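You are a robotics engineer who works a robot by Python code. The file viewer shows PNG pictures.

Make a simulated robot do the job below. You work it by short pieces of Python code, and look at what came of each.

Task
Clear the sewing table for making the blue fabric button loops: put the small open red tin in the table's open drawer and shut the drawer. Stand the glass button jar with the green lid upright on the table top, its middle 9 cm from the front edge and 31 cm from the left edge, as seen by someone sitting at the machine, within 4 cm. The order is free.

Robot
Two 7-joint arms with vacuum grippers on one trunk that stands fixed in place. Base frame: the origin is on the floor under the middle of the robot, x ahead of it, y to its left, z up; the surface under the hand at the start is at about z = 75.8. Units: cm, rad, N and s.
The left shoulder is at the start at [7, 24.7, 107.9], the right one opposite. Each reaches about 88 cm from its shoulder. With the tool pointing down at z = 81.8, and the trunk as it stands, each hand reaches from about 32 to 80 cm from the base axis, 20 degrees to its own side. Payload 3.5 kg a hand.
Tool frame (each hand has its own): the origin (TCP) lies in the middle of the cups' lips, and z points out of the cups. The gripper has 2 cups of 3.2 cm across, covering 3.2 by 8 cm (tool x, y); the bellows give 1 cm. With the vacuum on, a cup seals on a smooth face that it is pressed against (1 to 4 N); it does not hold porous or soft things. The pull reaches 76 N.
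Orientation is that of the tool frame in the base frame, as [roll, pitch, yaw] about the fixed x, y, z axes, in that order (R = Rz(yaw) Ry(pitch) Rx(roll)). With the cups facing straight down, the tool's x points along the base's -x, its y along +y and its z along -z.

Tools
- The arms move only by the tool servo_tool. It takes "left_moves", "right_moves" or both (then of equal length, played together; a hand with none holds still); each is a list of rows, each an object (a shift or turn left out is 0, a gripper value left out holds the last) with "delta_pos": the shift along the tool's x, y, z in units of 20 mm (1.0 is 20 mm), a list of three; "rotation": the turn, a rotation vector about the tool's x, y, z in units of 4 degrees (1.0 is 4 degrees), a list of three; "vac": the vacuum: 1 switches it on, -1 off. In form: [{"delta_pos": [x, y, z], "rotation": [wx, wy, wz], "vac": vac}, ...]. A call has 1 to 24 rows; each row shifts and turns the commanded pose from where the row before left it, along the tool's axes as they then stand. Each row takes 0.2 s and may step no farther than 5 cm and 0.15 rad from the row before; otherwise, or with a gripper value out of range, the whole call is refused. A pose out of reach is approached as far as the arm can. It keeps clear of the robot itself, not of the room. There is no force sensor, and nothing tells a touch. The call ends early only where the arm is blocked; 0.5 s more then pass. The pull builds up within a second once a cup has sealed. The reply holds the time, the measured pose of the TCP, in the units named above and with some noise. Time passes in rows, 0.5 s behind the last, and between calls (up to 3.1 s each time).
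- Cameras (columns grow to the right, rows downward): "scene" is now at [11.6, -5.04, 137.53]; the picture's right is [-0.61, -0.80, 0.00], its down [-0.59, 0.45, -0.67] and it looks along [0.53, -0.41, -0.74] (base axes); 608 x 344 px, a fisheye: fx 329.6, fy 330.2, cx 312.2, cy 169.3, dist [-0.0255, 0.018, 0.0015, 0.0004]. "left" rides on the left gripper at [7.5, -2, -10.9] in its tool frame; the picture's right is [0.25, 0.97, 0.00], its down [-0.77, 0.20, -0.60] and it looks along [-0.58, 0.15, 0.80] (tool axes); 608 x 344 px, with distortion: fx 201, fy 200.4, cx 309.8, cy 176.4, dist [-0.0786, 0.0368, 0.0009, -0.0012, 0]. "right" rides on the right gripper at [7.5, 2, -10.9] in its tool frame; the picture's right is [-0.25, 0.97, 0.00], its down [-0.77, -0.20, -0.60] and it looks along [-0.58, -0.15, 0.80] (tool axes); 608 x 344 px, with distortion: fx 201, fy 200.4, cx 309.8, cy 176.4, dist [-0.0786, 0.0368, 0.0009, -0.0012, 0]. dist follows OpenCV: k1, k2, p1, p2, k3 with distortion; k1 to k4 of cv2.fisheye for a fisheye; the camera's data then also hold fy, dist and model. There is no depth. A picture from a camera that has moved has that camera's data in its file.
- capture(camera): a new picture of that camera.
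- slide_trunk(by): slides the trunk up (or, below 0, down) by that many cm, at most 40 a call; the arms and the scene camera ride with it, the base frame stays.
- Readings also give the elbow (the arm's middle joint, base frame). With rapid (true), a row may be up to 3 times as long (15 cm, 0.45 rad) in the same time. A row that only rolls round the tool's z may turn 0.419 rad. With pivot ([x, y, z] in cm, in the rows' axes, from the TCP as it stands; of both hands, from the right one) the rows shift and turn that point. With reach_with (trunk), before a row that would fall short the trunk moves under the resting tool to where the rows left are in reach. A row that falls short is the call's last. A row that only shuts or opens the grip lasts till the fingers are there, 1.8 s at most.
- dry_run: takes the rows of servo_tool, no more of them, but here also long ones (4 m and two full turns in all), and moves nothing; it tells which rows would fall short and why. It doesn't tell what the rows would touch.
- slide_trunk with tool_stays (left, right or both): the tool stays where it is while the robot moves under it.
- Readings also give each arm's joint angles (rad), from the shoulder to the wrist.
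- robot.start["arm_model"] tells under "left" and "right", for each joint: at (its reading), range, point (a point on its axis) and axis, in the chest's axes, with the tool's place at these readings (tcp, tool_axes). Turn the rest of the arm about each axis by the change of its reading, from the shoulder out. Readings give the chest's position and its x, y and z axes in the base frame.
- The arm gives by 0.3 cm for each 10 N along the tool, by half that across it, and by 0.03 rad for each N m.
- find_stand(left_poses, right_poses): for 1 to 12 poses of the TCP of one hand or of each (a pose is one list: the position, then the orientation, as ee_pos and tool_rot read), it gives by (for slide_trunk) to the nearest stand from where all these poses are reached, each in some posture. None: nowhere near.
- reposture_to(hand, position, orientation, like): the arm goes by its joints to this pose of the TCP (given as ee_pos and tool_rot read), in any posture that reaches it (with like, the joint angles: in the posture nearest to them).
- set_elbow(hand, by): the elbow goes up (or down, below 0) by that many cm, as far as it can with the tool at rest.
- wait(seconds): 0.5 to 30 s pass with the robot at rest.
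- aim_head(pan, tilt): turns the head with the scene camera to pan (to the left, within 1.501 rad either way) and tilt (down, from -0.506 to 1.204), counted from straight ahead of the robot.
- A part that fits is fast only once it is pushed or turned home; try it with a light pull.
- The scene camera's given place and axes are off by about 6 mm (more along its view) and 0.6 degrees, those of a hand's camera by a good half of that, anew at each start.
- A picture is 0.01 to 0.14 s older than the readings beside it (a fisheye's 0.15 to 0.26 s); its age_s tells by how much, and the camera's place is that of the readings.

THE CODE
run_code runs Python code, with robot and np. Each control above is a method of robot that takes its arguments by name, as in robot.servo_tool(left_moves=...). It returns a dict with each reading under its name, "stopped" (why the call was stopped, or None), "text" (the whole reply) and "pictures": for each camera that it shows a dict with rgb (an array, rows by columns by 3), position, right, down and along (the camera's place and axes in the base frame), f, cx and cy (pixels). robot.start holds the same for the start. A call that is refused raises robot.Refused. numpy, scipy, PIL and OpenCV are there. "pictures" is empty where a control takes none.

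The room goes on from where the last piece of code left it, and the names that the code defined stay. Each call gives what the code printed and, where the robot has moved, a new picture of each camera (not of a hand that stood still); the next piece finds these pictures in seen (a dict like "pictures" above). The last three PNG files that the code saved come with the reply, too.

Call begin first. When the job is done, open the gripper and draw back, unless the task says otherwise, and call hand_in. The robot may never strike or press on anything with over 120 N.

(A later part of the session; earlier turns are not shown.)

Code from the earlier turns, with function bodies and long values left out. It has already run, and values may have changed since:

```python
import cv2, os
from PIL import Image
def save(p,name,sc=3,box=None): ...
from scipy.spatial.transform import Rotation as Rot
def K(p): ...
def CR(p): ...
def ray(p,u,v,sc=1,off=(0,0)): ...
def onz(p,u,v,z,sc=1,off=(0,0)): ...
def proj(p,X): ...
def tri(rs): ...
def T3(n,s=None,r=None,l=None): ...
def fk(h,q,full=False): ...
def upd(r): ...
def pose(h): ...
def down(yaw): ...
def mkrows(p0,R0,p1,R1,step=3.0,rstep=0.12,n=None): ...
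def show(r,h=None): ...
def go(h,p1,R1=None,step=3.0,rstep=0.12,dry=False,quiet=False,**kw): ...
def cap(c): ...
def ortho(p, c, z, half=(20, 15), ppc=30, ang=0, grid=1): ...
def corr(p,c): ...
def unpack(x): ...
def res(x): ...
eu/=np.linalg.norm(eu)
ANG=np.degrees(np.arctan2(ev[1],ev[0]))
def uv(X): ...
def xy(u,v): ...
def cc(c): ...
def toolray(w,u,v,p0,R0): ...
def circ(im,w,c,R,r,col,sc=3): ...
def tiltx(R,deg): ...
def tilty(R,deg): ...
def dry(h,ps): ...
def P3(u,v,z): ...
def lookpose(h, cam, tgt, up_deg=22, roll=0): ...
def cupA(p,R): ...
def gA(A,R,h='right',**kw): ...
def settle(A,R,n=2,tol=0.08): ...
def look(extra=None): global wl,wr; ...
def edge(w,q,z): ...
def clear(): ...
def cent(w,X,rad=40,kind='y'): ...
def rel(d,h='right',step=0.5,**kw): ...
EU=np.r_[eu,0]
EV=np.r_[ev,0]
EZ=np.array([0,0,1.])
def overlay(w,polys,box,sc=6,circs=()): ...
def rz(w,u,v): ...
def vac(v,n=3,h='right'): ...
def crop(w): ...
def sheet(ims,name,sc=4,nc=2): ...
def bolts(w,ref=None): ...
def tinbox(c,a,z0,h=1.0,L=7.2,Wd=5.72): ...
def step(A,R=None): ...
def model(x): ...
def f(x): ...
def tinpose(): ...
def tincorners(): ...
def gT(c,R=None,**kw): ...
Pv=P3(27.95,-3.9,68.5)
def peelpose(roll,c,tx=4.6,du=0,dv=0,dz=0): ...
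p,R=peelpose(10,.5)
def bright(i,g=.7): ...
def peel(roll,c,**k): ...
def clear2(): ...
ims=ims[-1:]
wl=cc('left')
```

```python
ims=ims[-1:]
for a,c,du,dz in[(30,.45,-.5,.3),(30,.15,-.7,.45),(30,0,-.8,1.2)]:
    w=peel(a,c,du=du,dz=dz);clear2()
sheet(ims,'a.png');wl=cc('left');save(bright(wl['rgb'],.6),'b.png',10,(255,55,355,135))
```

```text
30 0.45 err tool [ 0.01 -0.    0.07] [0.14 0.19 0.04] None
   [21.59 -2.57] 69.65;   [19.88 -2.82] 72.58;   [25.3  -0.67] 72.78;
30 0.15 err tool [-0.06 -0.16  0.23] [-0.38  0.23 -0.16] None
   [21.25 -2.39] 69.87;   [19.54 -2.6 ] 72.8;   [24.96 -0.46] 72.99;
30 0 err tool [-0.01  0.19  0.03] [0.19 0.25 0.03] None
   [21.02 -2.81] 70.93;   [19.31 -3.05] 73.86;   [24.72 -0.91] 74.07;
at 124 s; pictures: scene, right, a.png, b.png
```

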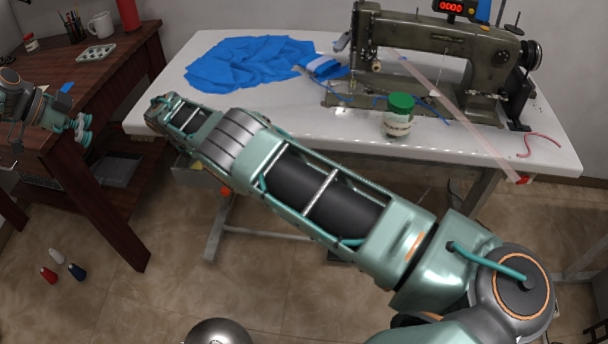

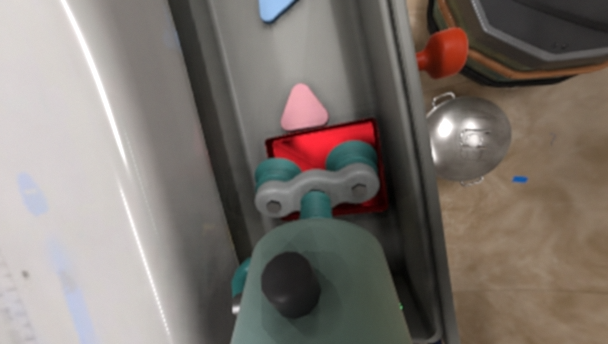

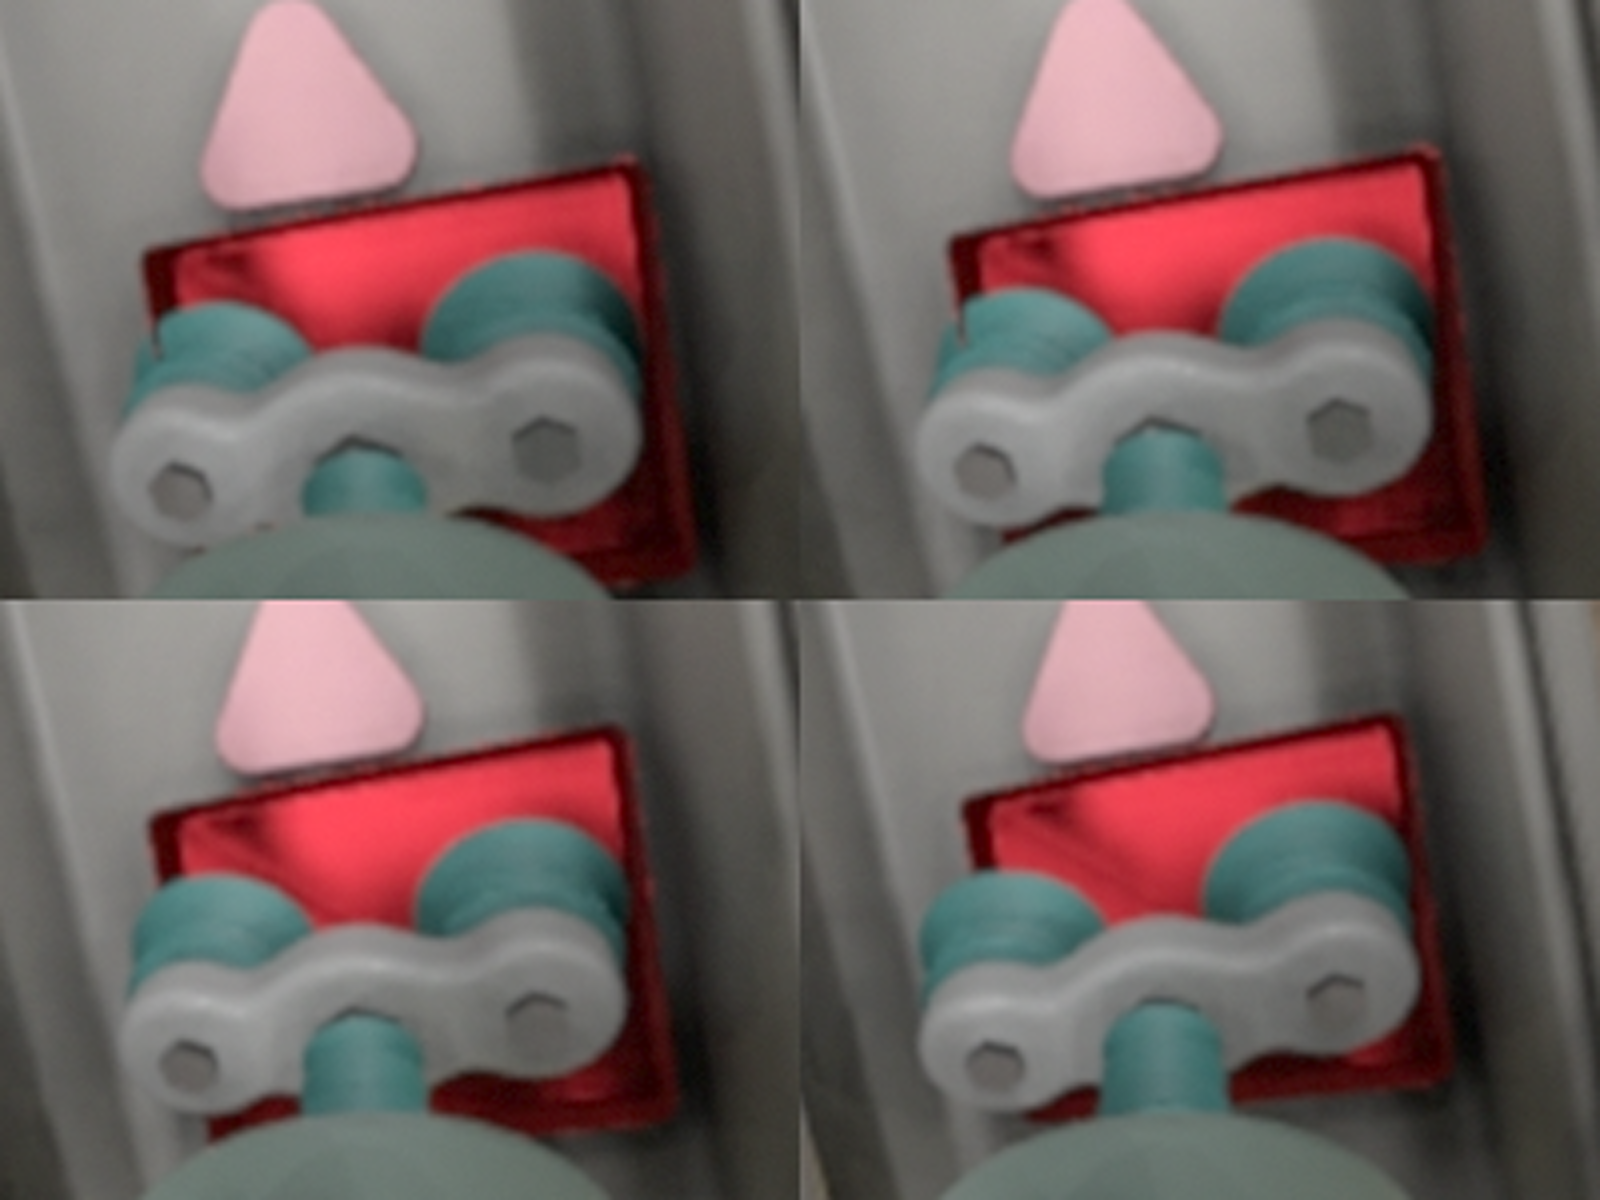

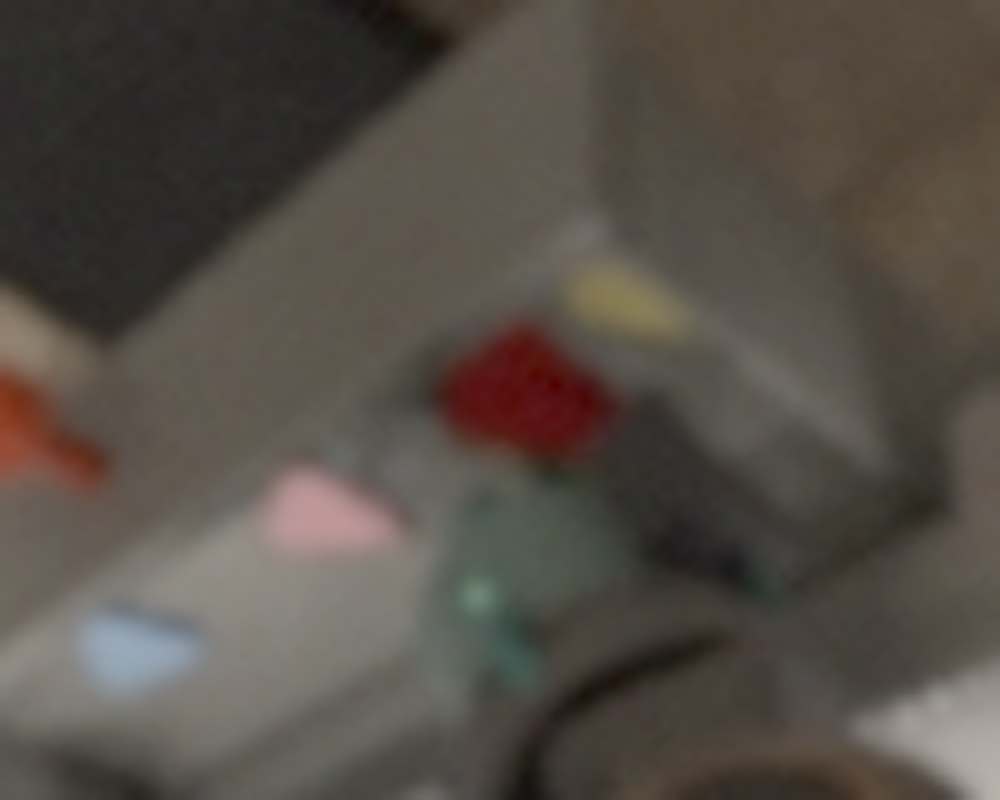

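```python
rel(1.5*EZ,step=.5)
R=tilty(tiltx(down(ANG+270),4),15)
go('right',P3(27.5,-4.3,70.5),R,step=.5,rstep=.05)
go('right',P3(27.5,-4.35,72.0),R,step=.5,quiet=True)
go('right',P3(27.5,-4.9,72.8),R,step=.3,quiet=True)
go('right',P3(27.5,-5.2,79),R,step=1.2,quiet=True)
go('right',P3(31,-1,81),down(ANG+180),step=1.5)
wr=cc('right');save(wr,'a.png',3)
Image.fromarray(ortho(wr,xy(32.5,-3),66.65,(17,9),40,ANG)).save('c.png')
```

```text
A uv [28.04 -6.13] z 69.12 xy [ 65.97 -17.44] stopped None
t 126.3 stopped None chest 96.02
right [67.45, -18.36, 70.49] [-3.066, -0.263, -2.375] q [1.913, -0.265, -0.216, 0.944, -0.192, -1.141, -0.456] elb [40.63, -15.75, 104.62]
t 133.5 stopped None chest 96.02
right [67.38, -23.09, 81.1] [-3.134, -0.004, 2.359] q [2.194, 0.04, 0.197, 1.169, 0.354, -1.016, 0.564] elb [37.91, -25.51, 114.26]
at 133 s; pictures: scene, right, a.png, c.png
```

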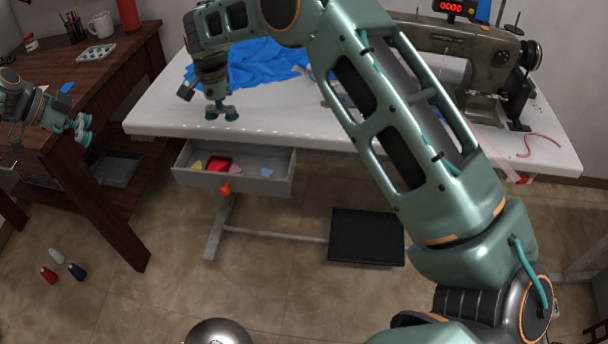

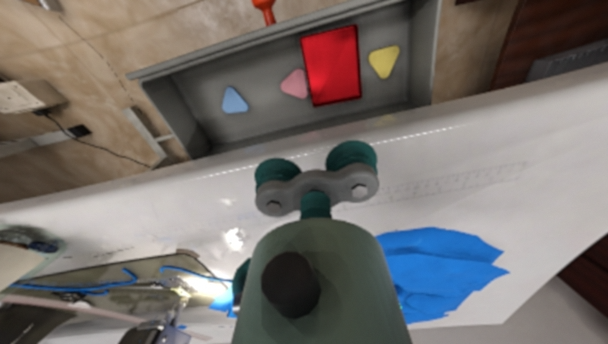

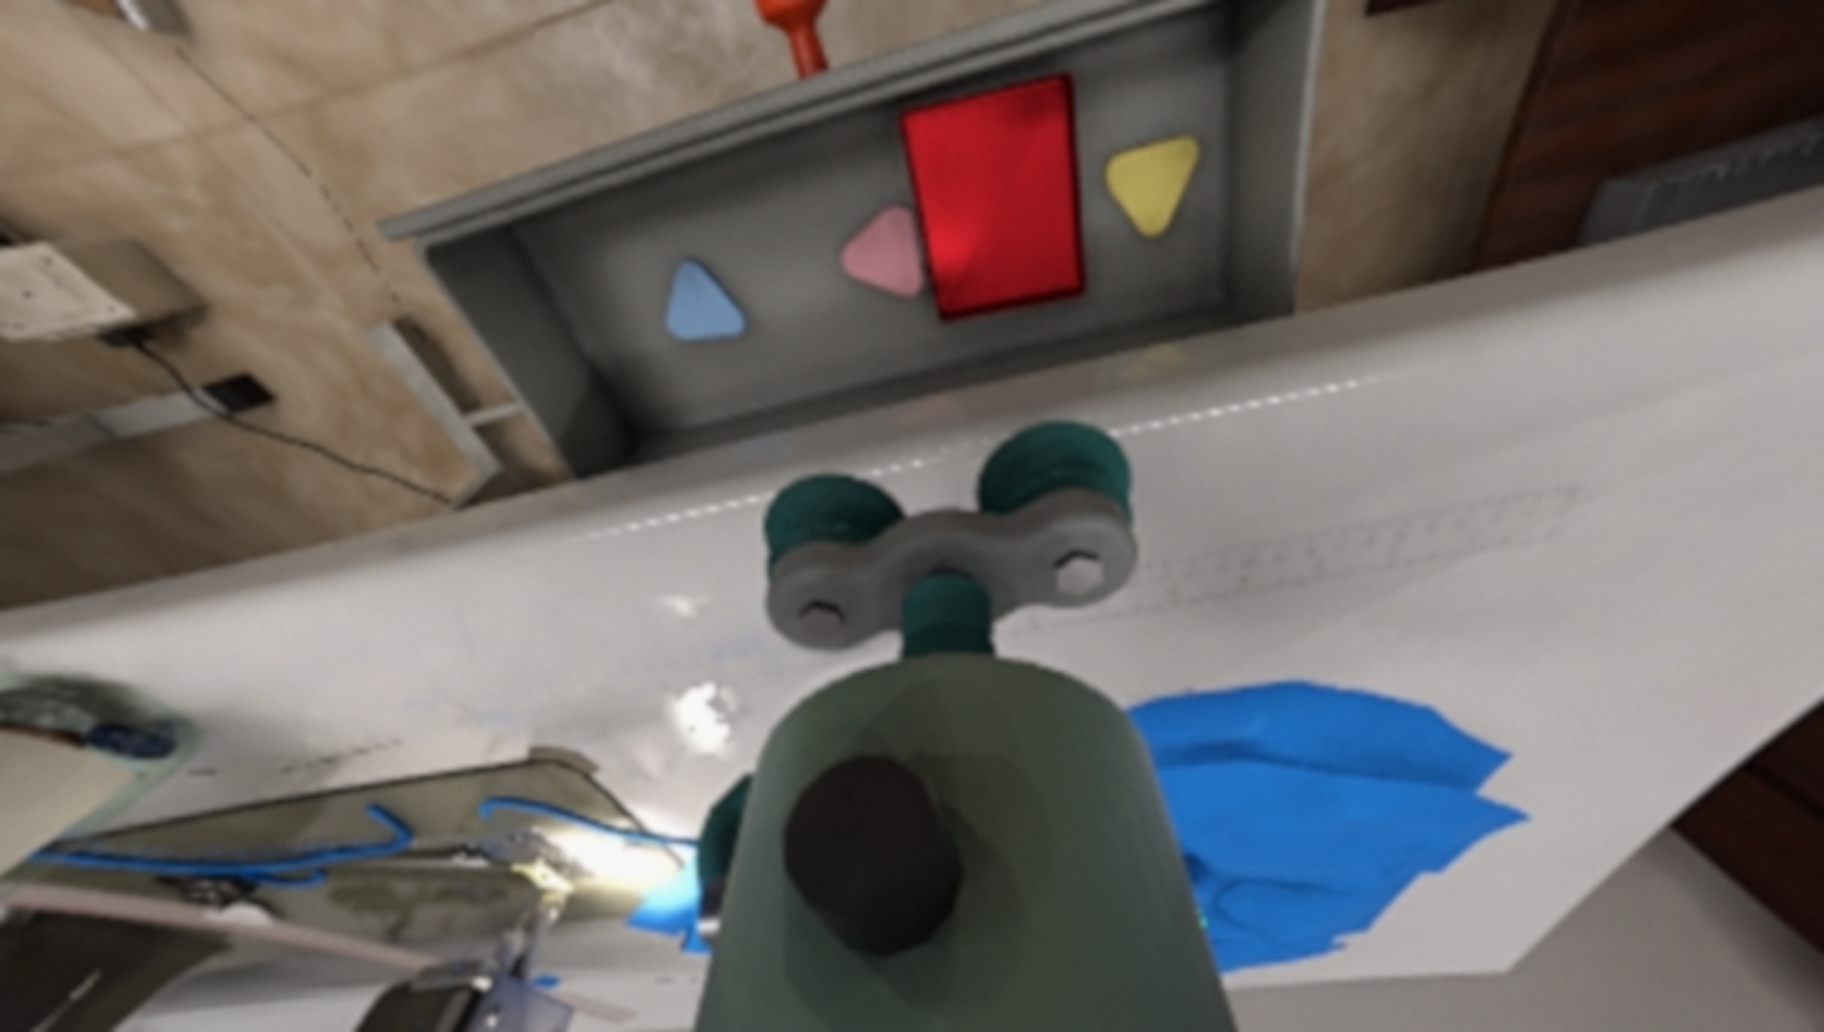

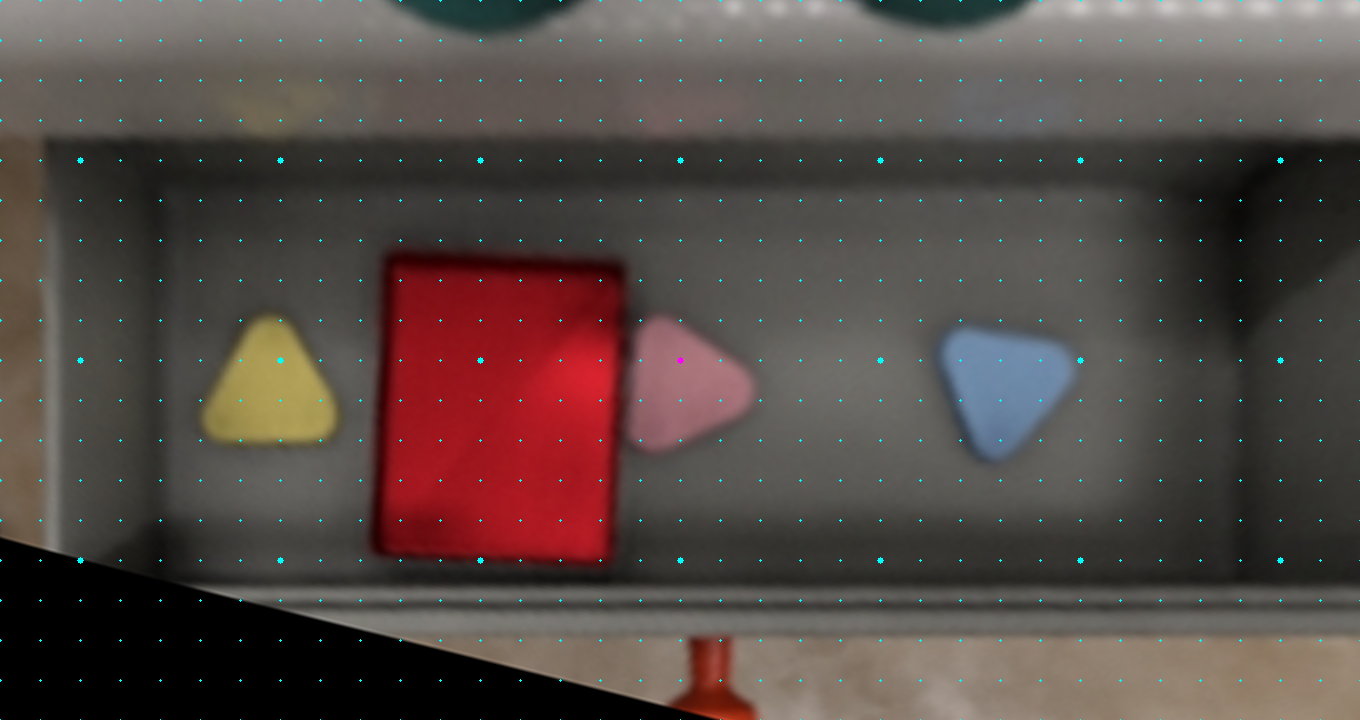

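```python
Rc1=np.array([-EZ,-EU,EV]).T;Rc2=np.array([EZ,EU,EV]).T;print(np.linalg.det(Rc1),np.linalg.det(Rc2))
for Rc in(Rc1,Rc2):
    print(dry('right',[(P3(39.5,-18,81),down(ANG+180)),(P3(39.5,-18,74),Rc),(P3(39.5,-15,68.5),Rc),(P3(39.5,-5,68.5),Rc),(P3(39.5,6,68.5),Rc)]))
```

```text
1.0 1.0
right hand would fall short: row 2, 3, 4, 5 (row 2: the arm would meet the robot's body; short by 2.3 cm and 0.524 rad; another posture of the arm reaches the last pose; with reach_with the robot looks for a place from which the rows are in reach)
right hand would fall short: row 2, 3, 4, 5 (row 2: joint 4, 7 at its end (1 is at the shoulder); short by 3.3 cm and 1.484 rad; another posture of the arm reaches the last pose; with reach_with the robot looks for a place from which the rows are in reach)
at 133 s; pictures: scene
```

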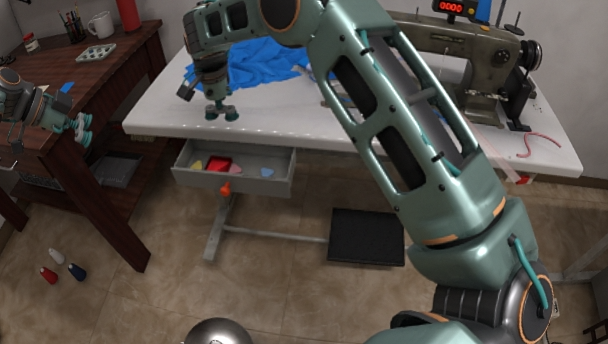

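```python
go('right',[62,-26,92],down(150),quiet=True)
go('right',[42,-42,102],down(180))
for u in(39.5,26.3):
  for dn in(0,8):
    Rc=tilty(Rc1,dn)
    print(u,dn,Rc[:,2],dry('left',[(P3(u-5,-22,82),Rc),(P3(u,-16,68.5),Rc),(P3(u,-9,68.5),Rc),(P3(u,0,68.5),Rc),(P3(u,3,68.5),Rc),(P3(u,6,68.5),Rc)]))
```

```text
t 137.4 stopped None chest 95.93
right [41.93, -41.79, 102.12] [-3.14, 0.002, -3.137] q [2.967, -0.068, -0.653, 1.85, -0.408, -1.161, -0.265] elb [15.71, -24.23, 130.65]
39.5 0 [ 0.71 -0.71  0.  ] left hand would fall short: row 5, 6 (row 5: the arm would meet the robot's body; short by 1.2 cm and 0.0 rad; the last pose is in reach with the trunk moved by -15.0 cm; with reach_with the robot looks for a place from which the rows are in reach)
39.5 8 [ 0.7  -0.7  -0.14] left hand would fall short: row 6 (row 6: the arm would meet the robot's body; short by 2.9 cm and 0.0 rad; the last pose is in reach with the trunk moved by -10.0 cm; with reach_with the robot looks for a place from which the rows are in reach)
26.3 0 [ 0.71 -0.71  0.  ] left hand would fall short: row 6 (row 6: joint 2 at its end (1 is at the shoulder); short by 3.3 cm and 0.0 rad; the last pose is in reach with the trunk moved by -10.0 cm; with reach_with the robot looks for a place from which the rows are in reach)
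26.3 8 [ 0.7  -0.7  -0.14] left hand would fall short: row 6 (row 6: joint 2 at its end (1 is at the shoulder); short by 1.9 cm and 0.0 rad; the last pose is in reach with the trunk moved by -5.0 cm; with reach_with the robot looks for a place from which the rows are in reach)
at 137 s; pictures: scene, right
```

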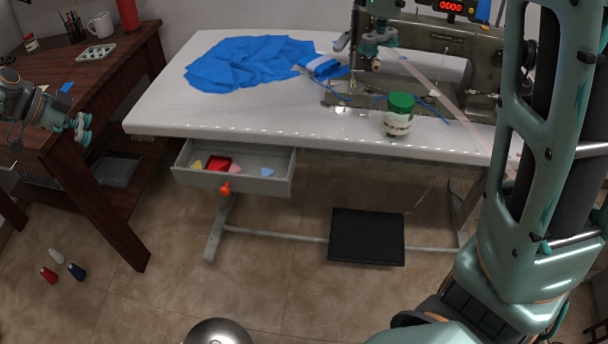

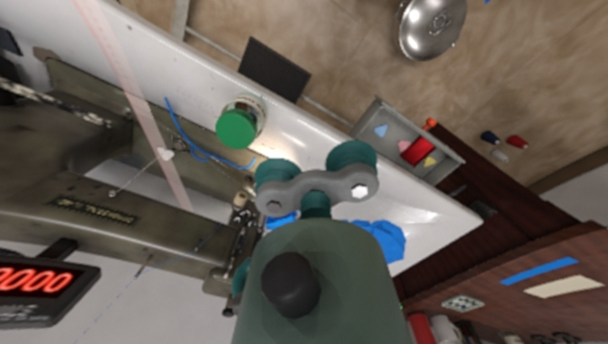

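```python
Rc=tilty(Rc1,4)
go('left',P3(26.3,-19,86),Rc,step=2.5)
r=upd(robot.slide_trunk(by=-10));show(r)
print(dry('left',[(P3(26.3,-16,68.5),Rc),(P3(26.3,-9,68.5),Rc),(P3(26.3,0,68.5),Rc),(P3(26.3,3,68.5),Rc),(P3(26.3,6,68.5),Rc)]))
go('left',P3(26.3,-16,68.5),Rc,step=1.5)
wl=cc('left');save(bright(wl['rgb'],.7)[::-1,::-1],'a.png',3);ws=cc('scene');save(ws,'b.png',3)
```

```text
t 140.8 stopped None chest 95.94
left [58.2, -7.17, 85.84] [3.106, 1.496, 2.315] q [1.703, 0.426, 1.08, 1.983, -0.398, 0.726, -1.585] elb [40.82, 37.15, 98.95]
t 142.6 stopped None chest 86.07
left [58.14, -7.14, 75.9] [3.107, 1.495, 2.318] q [1.693, 0.429, 1.091, 1.983, -0.394, 0.726, -1.593] elb [40.65, 37.03, 88.46]
right [42.18, -41.69, 92.14] [-3.14, 0.001, -3.138] q [2.957, -0.077, -0.667, 1.85, -0.438, -1.155, -0.25] elb [15.72, -23.93, 120.66]
every row is in reach
t 144.1 stopped None chest 85.93
left [60.28, -9.25, 68.58] [-3.069, 1.507, 2.423] q [1.525, 0.328, 1.04, 1.789, -0.562, 0.642, -1.71] elb [41.41, 33.35, 82.61]
at 144 s; pictures: scene, right, left, a.png, b.png
```

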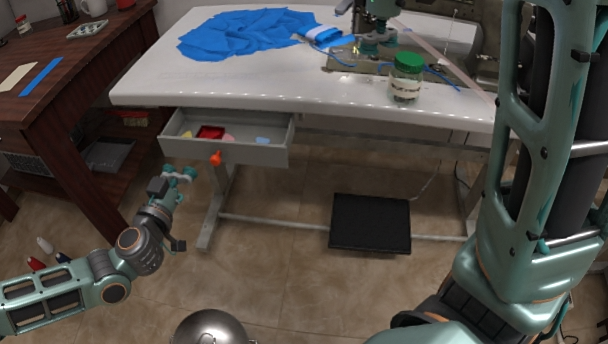

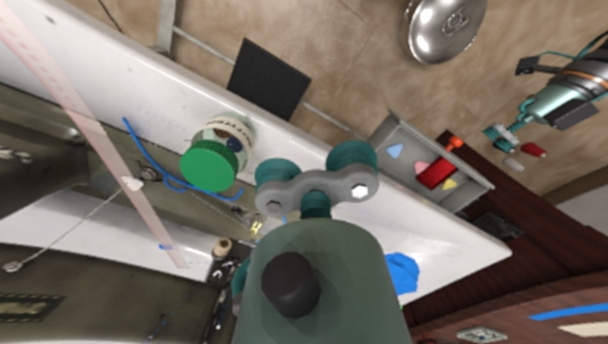

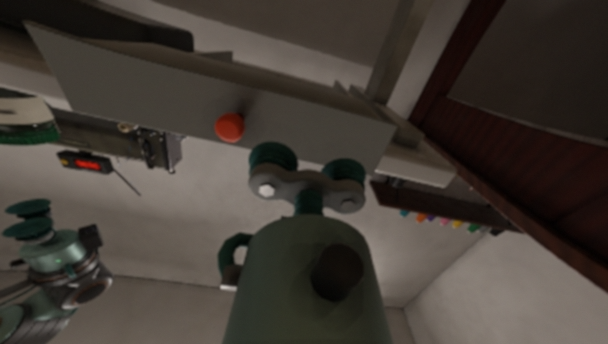

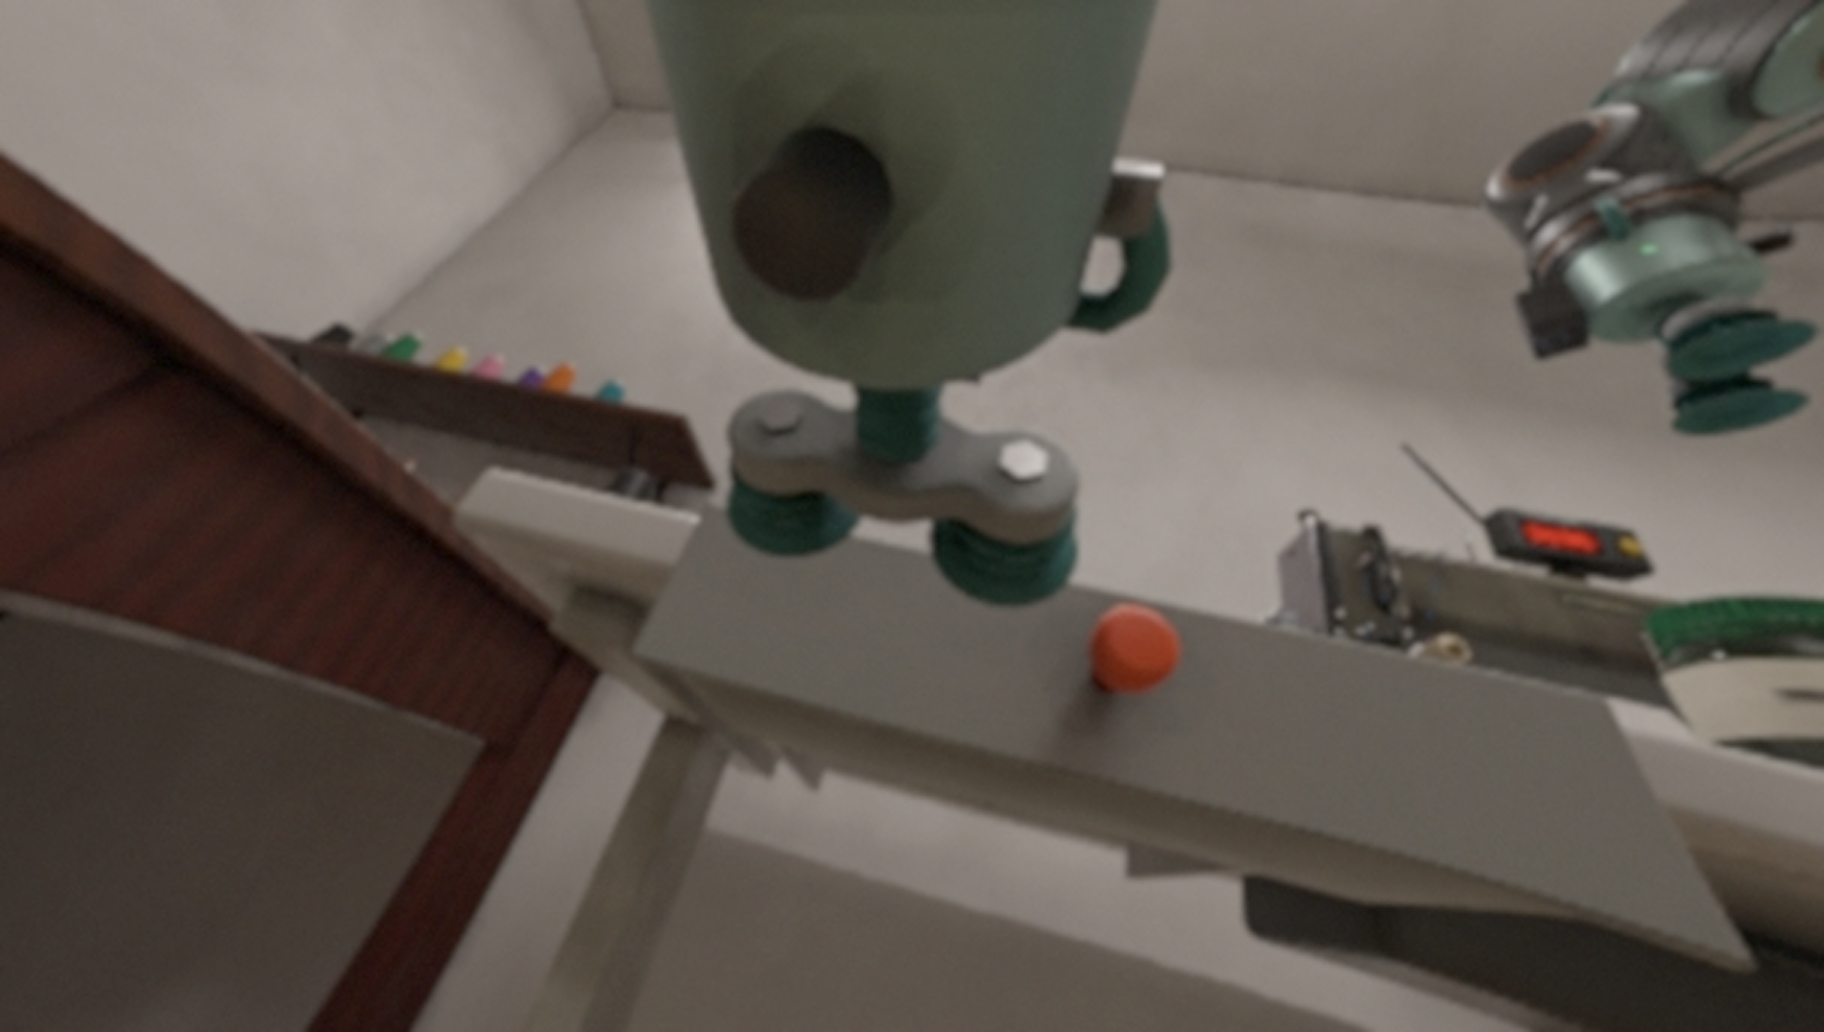

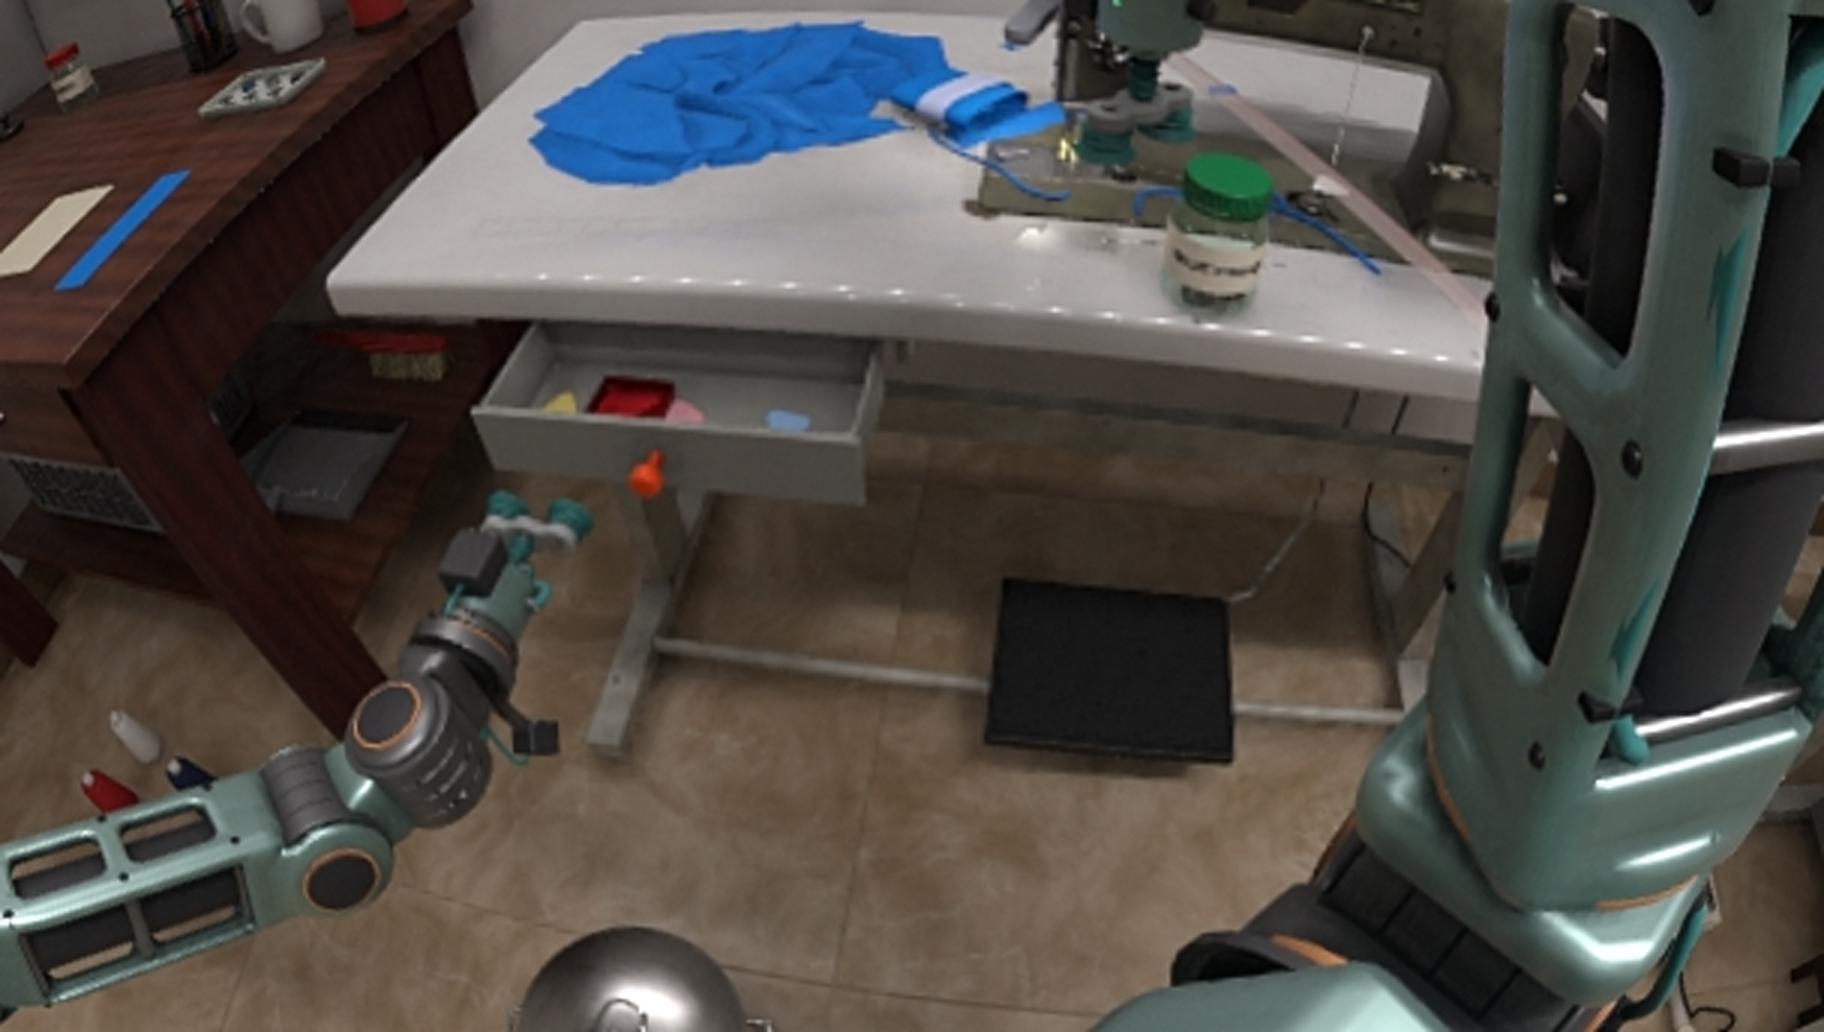

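```python
def boltsL(w,ref):
    out=[]
    g=lambda w:cv2.resize(cv2.cvtColor(w['rgb'],cv2.COLOR_RGB2GRAY),None,fx=5,fy=5,interpolation=cv2.INTER_CUBIC)
    a,b=g(ref),g(w)
    for (u,v) in((266,190),(347,205)):
        t=a[(v-9)*5:(v+9)*5,(u-11)*5:(u+11)*5];s=b[(v-17)*5:(v+26)*5,(u-21)*5:(u+21)*5]
        m=cv2.matchTemplate(s,t,cv2.TM_CCOEFF_NORMED);j,i=np.unravel_index(m.argmax(),m.shape);out+=[(i-50)/5,(j-40)/5]
    return np.array(out)
REFL=wl;Rc=tilty(Rc1,1)
def push(v,step=.5):
    r=go('left',P3(26.5,v,68.5),Rc,step=step,quiet=True);p,R=pose('left');w=cc('left');print(v,'at',uv(p),round(p[2],2),boltsL(w,REFL),r['stopped']);return w
push(-10.5,1);push(-8.5,.25);push(-5,.4);wl=push(-1,.4)
save(bright(wl['rgb'],.7)[::-1,::-1],'a.png',3);ws=cc('scene');save(ws,'b.png',6,(110,60,340,220))
```

```text
-10.5 at [ 26.51 -10.44] 68.42 [0. 0. 0. 0.] None
-8.5 at [26.6  -8.77] 68.46 [-0.6  3.2  0.6  3.2] None
-5 at [26.27 -4.67] 68.58 [-0.6  3.   0.6  3. ] None
-1 at [26.82 -1.07] 68.5 [-0.6  3.   0.8  3.2] None
at 152 s; pictures: scene, left, a.png, b.png
```

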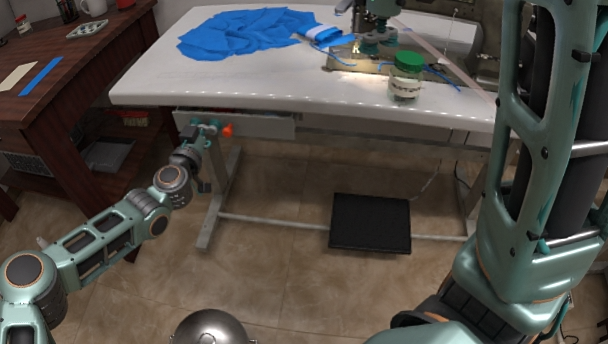

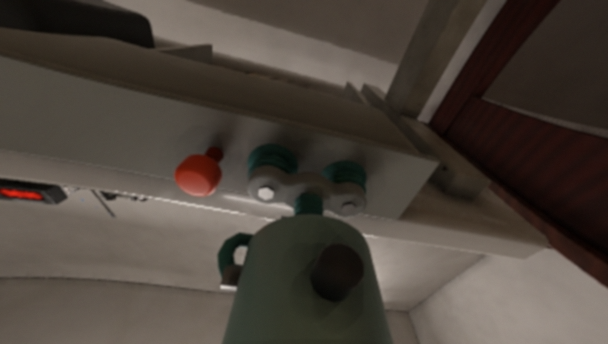

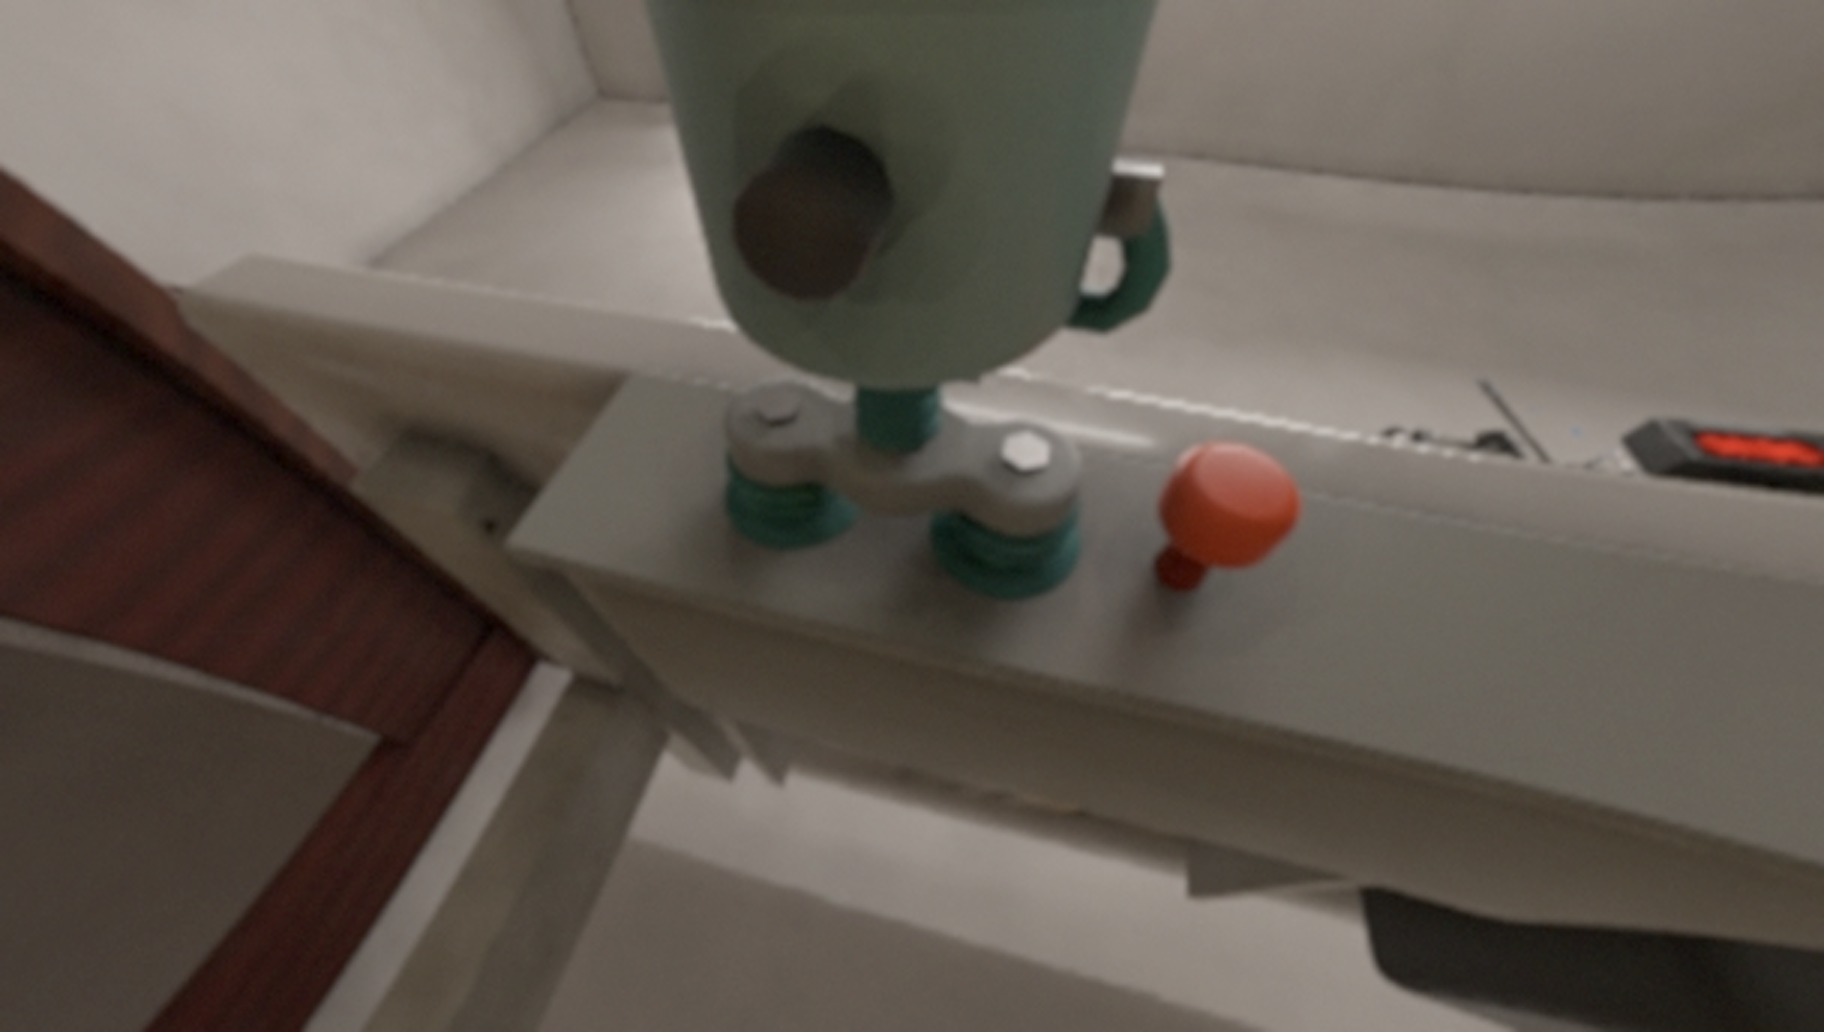

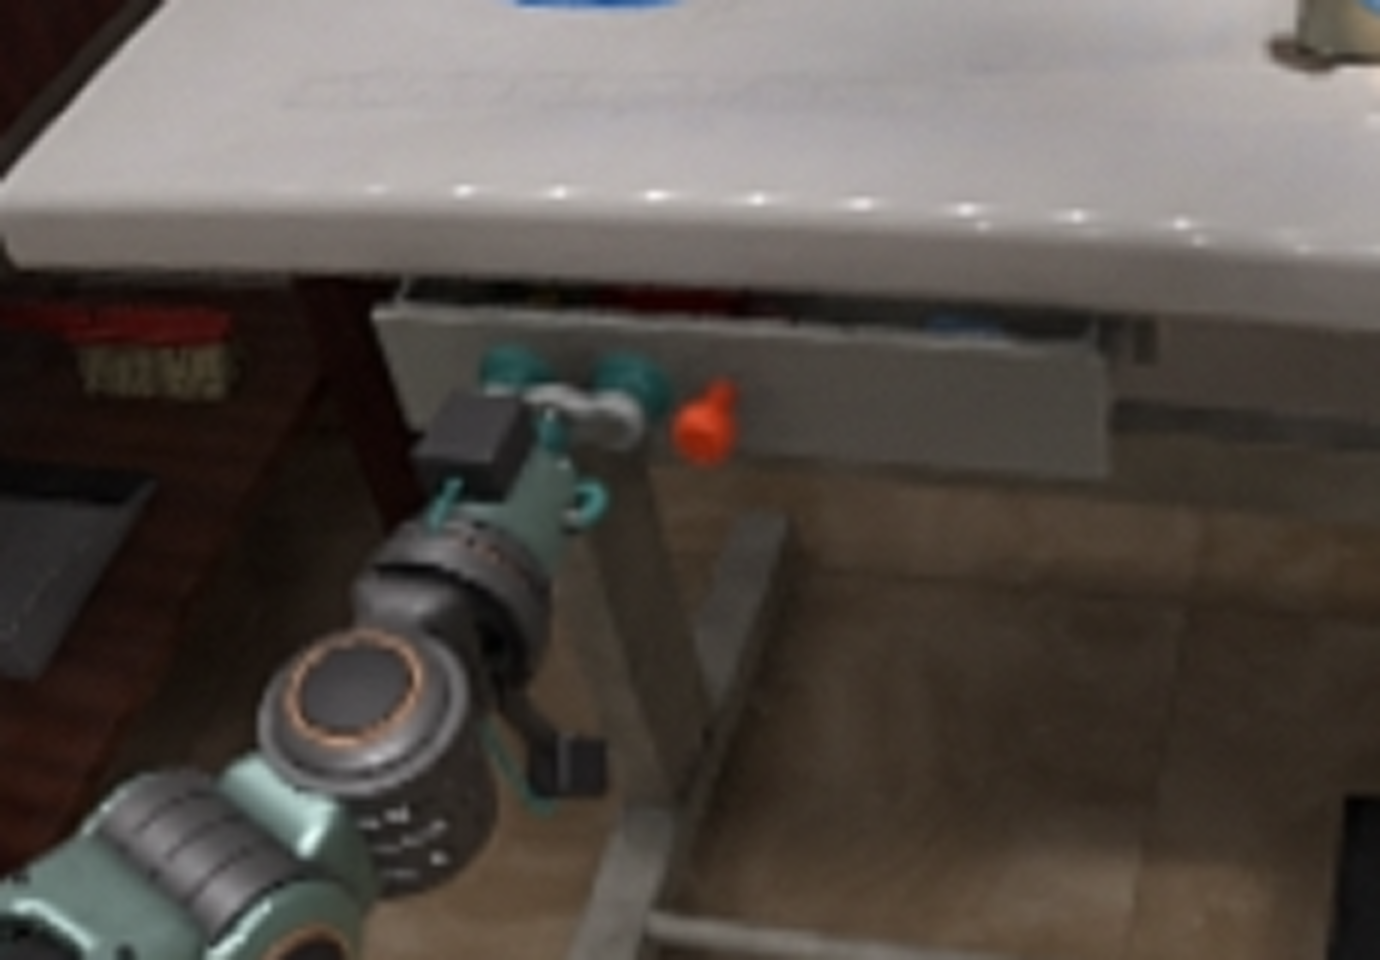

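```python
for v in np.arange(-0.5,5.6,0.5):
    wl=push(v,.25)
    if boltsL(wl,REFL)[[1,3]].mean()>7.5: break
save(bright(wl['rgb'],.7)[::-1,::-1],'a.png',3);ws=cc('scene');save(ws,'b.png',6,(110,60,340,220))
```

```text
-0.5 at [26.42 -0.58] 68.35 [-0.6  3.2  0.   3. ] None
0.0 at [26.38 -0.05] 68.43 [-0.6  3.2 -0.2  3. ] None
0.5 at [26.45  0.34] 68.6 [-1.6  7.   1.8  6.4] None
1.0 at [26.56  0.75] 68.53 [-3.  12.6 -6.6 -8. ] None
1.5 at [26.56  0.81] 68.56 [-3.4 13.2 -6.  -8. ] None
time_s: 159.3
left_ee_pos: [71.95, -21.26, 68.39]
left_tool_rot: [3.086, 1.553, 2.294]
left_joint angles: [1.44, -0.094, 1.117, 0.995, -0.377, 0.354, -1.435]
left_elbow: [41.89, 18.35, 79.58]
right_ee_pos: [41.79, -41.73, 92.32]
right_tool_rot: [-3.137, 0.003, 3.141]
right_joint angles: [2.96, -0.077, -0.667, 1.843, -0.44, -1.162, -0.248]
right_elbow: [16.09, -23.72, 120.33]
left joints allow a turn about the tool's z of: [2.443, -5.76]
trunk travel left (down, up): [-35.3, 48.7]
chest position: [0.0, 0.15, 85.7]
chest axes: [[1.0, -0.0024, 0.0016], [0.0024, 1.0, -0.0019], [-0.0016, 0.0019, 1.0]]
head pan, tilt: [-0.651, 0.838]
stopped in row 5 (left hand): the arm was blocked; the commanded pose is now the measured one
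2.0 at [26.5  0.8] 68.39 [-3.2 12.6 -6.2 -8. ] stopped in row 5 (left hand): the arm was blocked; the commanded pose is now the measured one
2.5 at [26.5   0.86] 68.4 [-3.4 13.6 -6.2 -8. ] None
time_s: 161.8
left_ee_pos: [71.86, -21.38, 68.26]
left_tool_rot: [3.056, 1.553, 2.265]
left_joint angles: [1.44, -0.098, 1.103, 0.99, -0.384, 0.354, -1.426]
left_elbow: [41.88, 18.42, 79.71]
right_ee_pos: [41.83, -41.67, 92.22]
right_tool_rot: [-3.135, 0.002, 3.14]
right_joint angles: [2.96, -0.079, -0.668, 1.847, -0.438, -1.162, -0.248]
right_elbow: [15.93, -23.98, 120.61]
left joints allow a turn about the tool's z of: [2.443, -5.76]
trunk travel left (down, up): [-35.3, 48.7]
chest position: [-0.01, 0.23, 85.63]
chest axes: [[1.0, -0.0027, 0.0013], [0.0027, 1.0, -0.0018], [-0.0013, 0.0018, 1.0]]
head pan, tilt: [-0.651, 0.838]
stopped in row 2 (left hand): the arm was blocked; the commanded pose is now the measured one
3.0 at [26.65  0.82] 68.26 [-3.2 12.6 -6.  -8. ] stopped in row 2 (left hand): the arm was blocked; the commanded pose is now the measured one
time_s: 163.9
left_ee_pos: [71.86, -21.34, 67.95]
left_tool_rot: [3.021, 1.552, 2.227]
left_joint angles: [1.442, -0.101, 1.087, 0.986, -0.391, 0.358, -1.415]
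left_elbow: [41.84, 18.41, 79.62]
right_ee_pos: [41.83, -41.62, 92.32]
right_tool_rot: [-3.135, 0.002, 3.14]
right_joint angles: [2.96, -0.079, -0.67, 1.847, -0.438, -1.161, -0.25]
right_elbow: [15.93, -23.98, 120.61]
left joints allow a turn about the tool's z of: [2.443, -5.76]
trunk travel left (down, up): [-35.3, 48.7]
chest position: [0.01, 0.2, 85.64]
chest axes: [[1.0, -0.0029, 0.0011], [0.0029, 1.0, -0.0015], [-0.0011, 0.0015, 1.0]]
head pan, tilt: [-0.651, 0.838]
stopped in row 9 (left hand): the arm was blocked; the commanded pose is now the measured one
3.5 at [26.62  0.79] 67.95 [-3.2 12.6 -6.4 -8. ] stopped in row 9 (left hand): the arm was blocked; the commanded pose is now the measured one
time_s: 166.1
left_ee_pos: [72.01, -21.3, 67.63]
left_tool_rot: [3.032, 1.553, 2.241]
left_joint angles: [1.44, -0.108, 1.073, 0.979, -0.398, 0.361, -1.405]
left_elbow: [42.01, 17.98, 79.88]
right_ee_pos: [41.93, -41.76, 92.11]
right_tool_rot: [-3.135, 0.0, 3.14]
right_joint angles: [2.96, -0.077, -0.667, 1.847, -0.438, -1.161, -0.248]
right_elbow: [15.73, -23.65, 120.48]
left joints allow a turn about the tool's z of: [2.443, -5.76]
trunk travel left (down, up): [-35.3, 48.7]
chest position: [0.01, 0.2, 85.64]
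chest axes: [[1.0, -0.0022, 0.0011], [0.0022, 1.0, -0.0014], [-0.0011, 0.0015, 1.0]]
head pan, tilt: [-0.651, 0.838]
stopped in row 9 (left hand): the arm was blocked; the commanded pose is now the measured one
4.0 at [26.49  0.87] 67.63 [-3.2 12.8 -6.6 -8. ] stopped in row 9 (left hand): the arm was blocked; the commanded pose is now the measured one
time_s: 168.2
left_ee_pos: [71.88, -21.37, 67.48]
left_tool_rot: [3.013, 1.553, 2.222]
left_joint angles: [1.44, -0.112, 1.061, 0.974, -0.407, 0.361, -1.396]
left_elbow: [41.87, 17.89, 79.91]
right_ee_pos: [41.92, -41.8, 92.1]
right_tool_rot: [-3.135, 0.0, 3.14]
right_joint angles: [2.96, -0.077, -0.668, 1.847, -0.438, -1.161, -0.25]
right_elbow: [15.73, -23.65, 120.48]
left joints allow a turn about the tool's z of: [2.443, -5.76]
trunk travel left (down, up): [-35.3, 48.7]
chest position: [0.01, 0.2, 85.65]
chest axes: [[1.0, -0.0024, 0.0011], [0.0024, 1.0, -0.0015], [-0.0011, 0.0015, 1.0]]
head pan, tilt: [-0.651, 0.838]
stopped in row 9 (left hand): the arm was blocked; the commanded pose is now the measured one
4.5 at [26.63  0.82] 67.48 [-3.2 12.8 -6.6 -8. ] stopped in row 9 (left hand): the arm was blocked; the commanded pose is now the measured one
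time_s: 170.4
left_ee_pos: [71.93, -21.41, 67.21]
left_tool_rot: [2.968, 1.551, 2.175]
left_joint angles: [1.442, -0.117, 1.047, 0.969, -0.41, 0.363, -1.386]
left_elbow: [41.91, 17.77, 79.66]
right_ee_pos: [41.9, -41.68, 92.19]
right_tool_rot: [-3.135, 0.0, 3.138]
right_joint angles: [2.96, -0.077, -0.668, 1.847, -0.438, -1.162, -0.248]
right_elbow: [15.73, -24.06, 120.62]
left joints allow a turn about the tool's z of: [2.443, -5.76]
trunk travel left (down, up): [-35.3, 48.7]
chest position: [0.02, 0.2, 85.64]
chest axes: [[1.0, -0.0025, 0.0009], [0.0025, 1.0, -0.0015], [-0.0009, 0.0015, 1.0]]
head pan, tilt: [-0.651, 0.838]
stopped in row 9 (left hand): the arm was blocked; the commanded pose is now the measured one
5.0 at [26.62  0.89] 67.21 [ -3.2  12.8 -10.   -2.6] stopped in row 9 (left hand): the arm was blocked; the commanded pose is now the measured one
time_s: 172.7
left_ee_pos: [71.88, -21.48, 66.97]
left_tool_rot: [2.963, 1.551, 2.173]
left_joint angles: [1.442, -0.122, 1.035, 0.962, -0.415, 0.367, -1.375]
left_elbow: [41.71, 17.65, 79.49]
right_ee_pos: [41.84, -41.6, 92.27]
right_tool_rot: [-3.135, 0.0, 3.141]
right_joint angles: [2.96, -0.079, -0.667, 1.845, -0.438, -1.162, -0.248]
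right_elbow: [15.76, -23.78, 120.53]
left joints allow a turn about the tool's z of: [2.443, -5.76]
trunk travel left (down, up): [-35.3, 48.7]
chest position: [-0.0, 0.2, 85.64]
chest axes: [[1.0, -0.0023, 0.0011], [0.0023, 1.0, -0.0015], [-0.0011, 0.0015, 1.0]]
head pan, tilt: [-0.651, 0.838]
stopped in row 9 (left hand): the arm was blocked; the commanded pose is now the measured one
5.5 at [26.71  0.9 ] 66.97 [ -3.2  12.6 -10.   -2.6] stopped in row 9 (left hand): the arm was blocked; the commanded pose is now the measured one
at 173 s; pictures: scene, left, a.png, b.png
```

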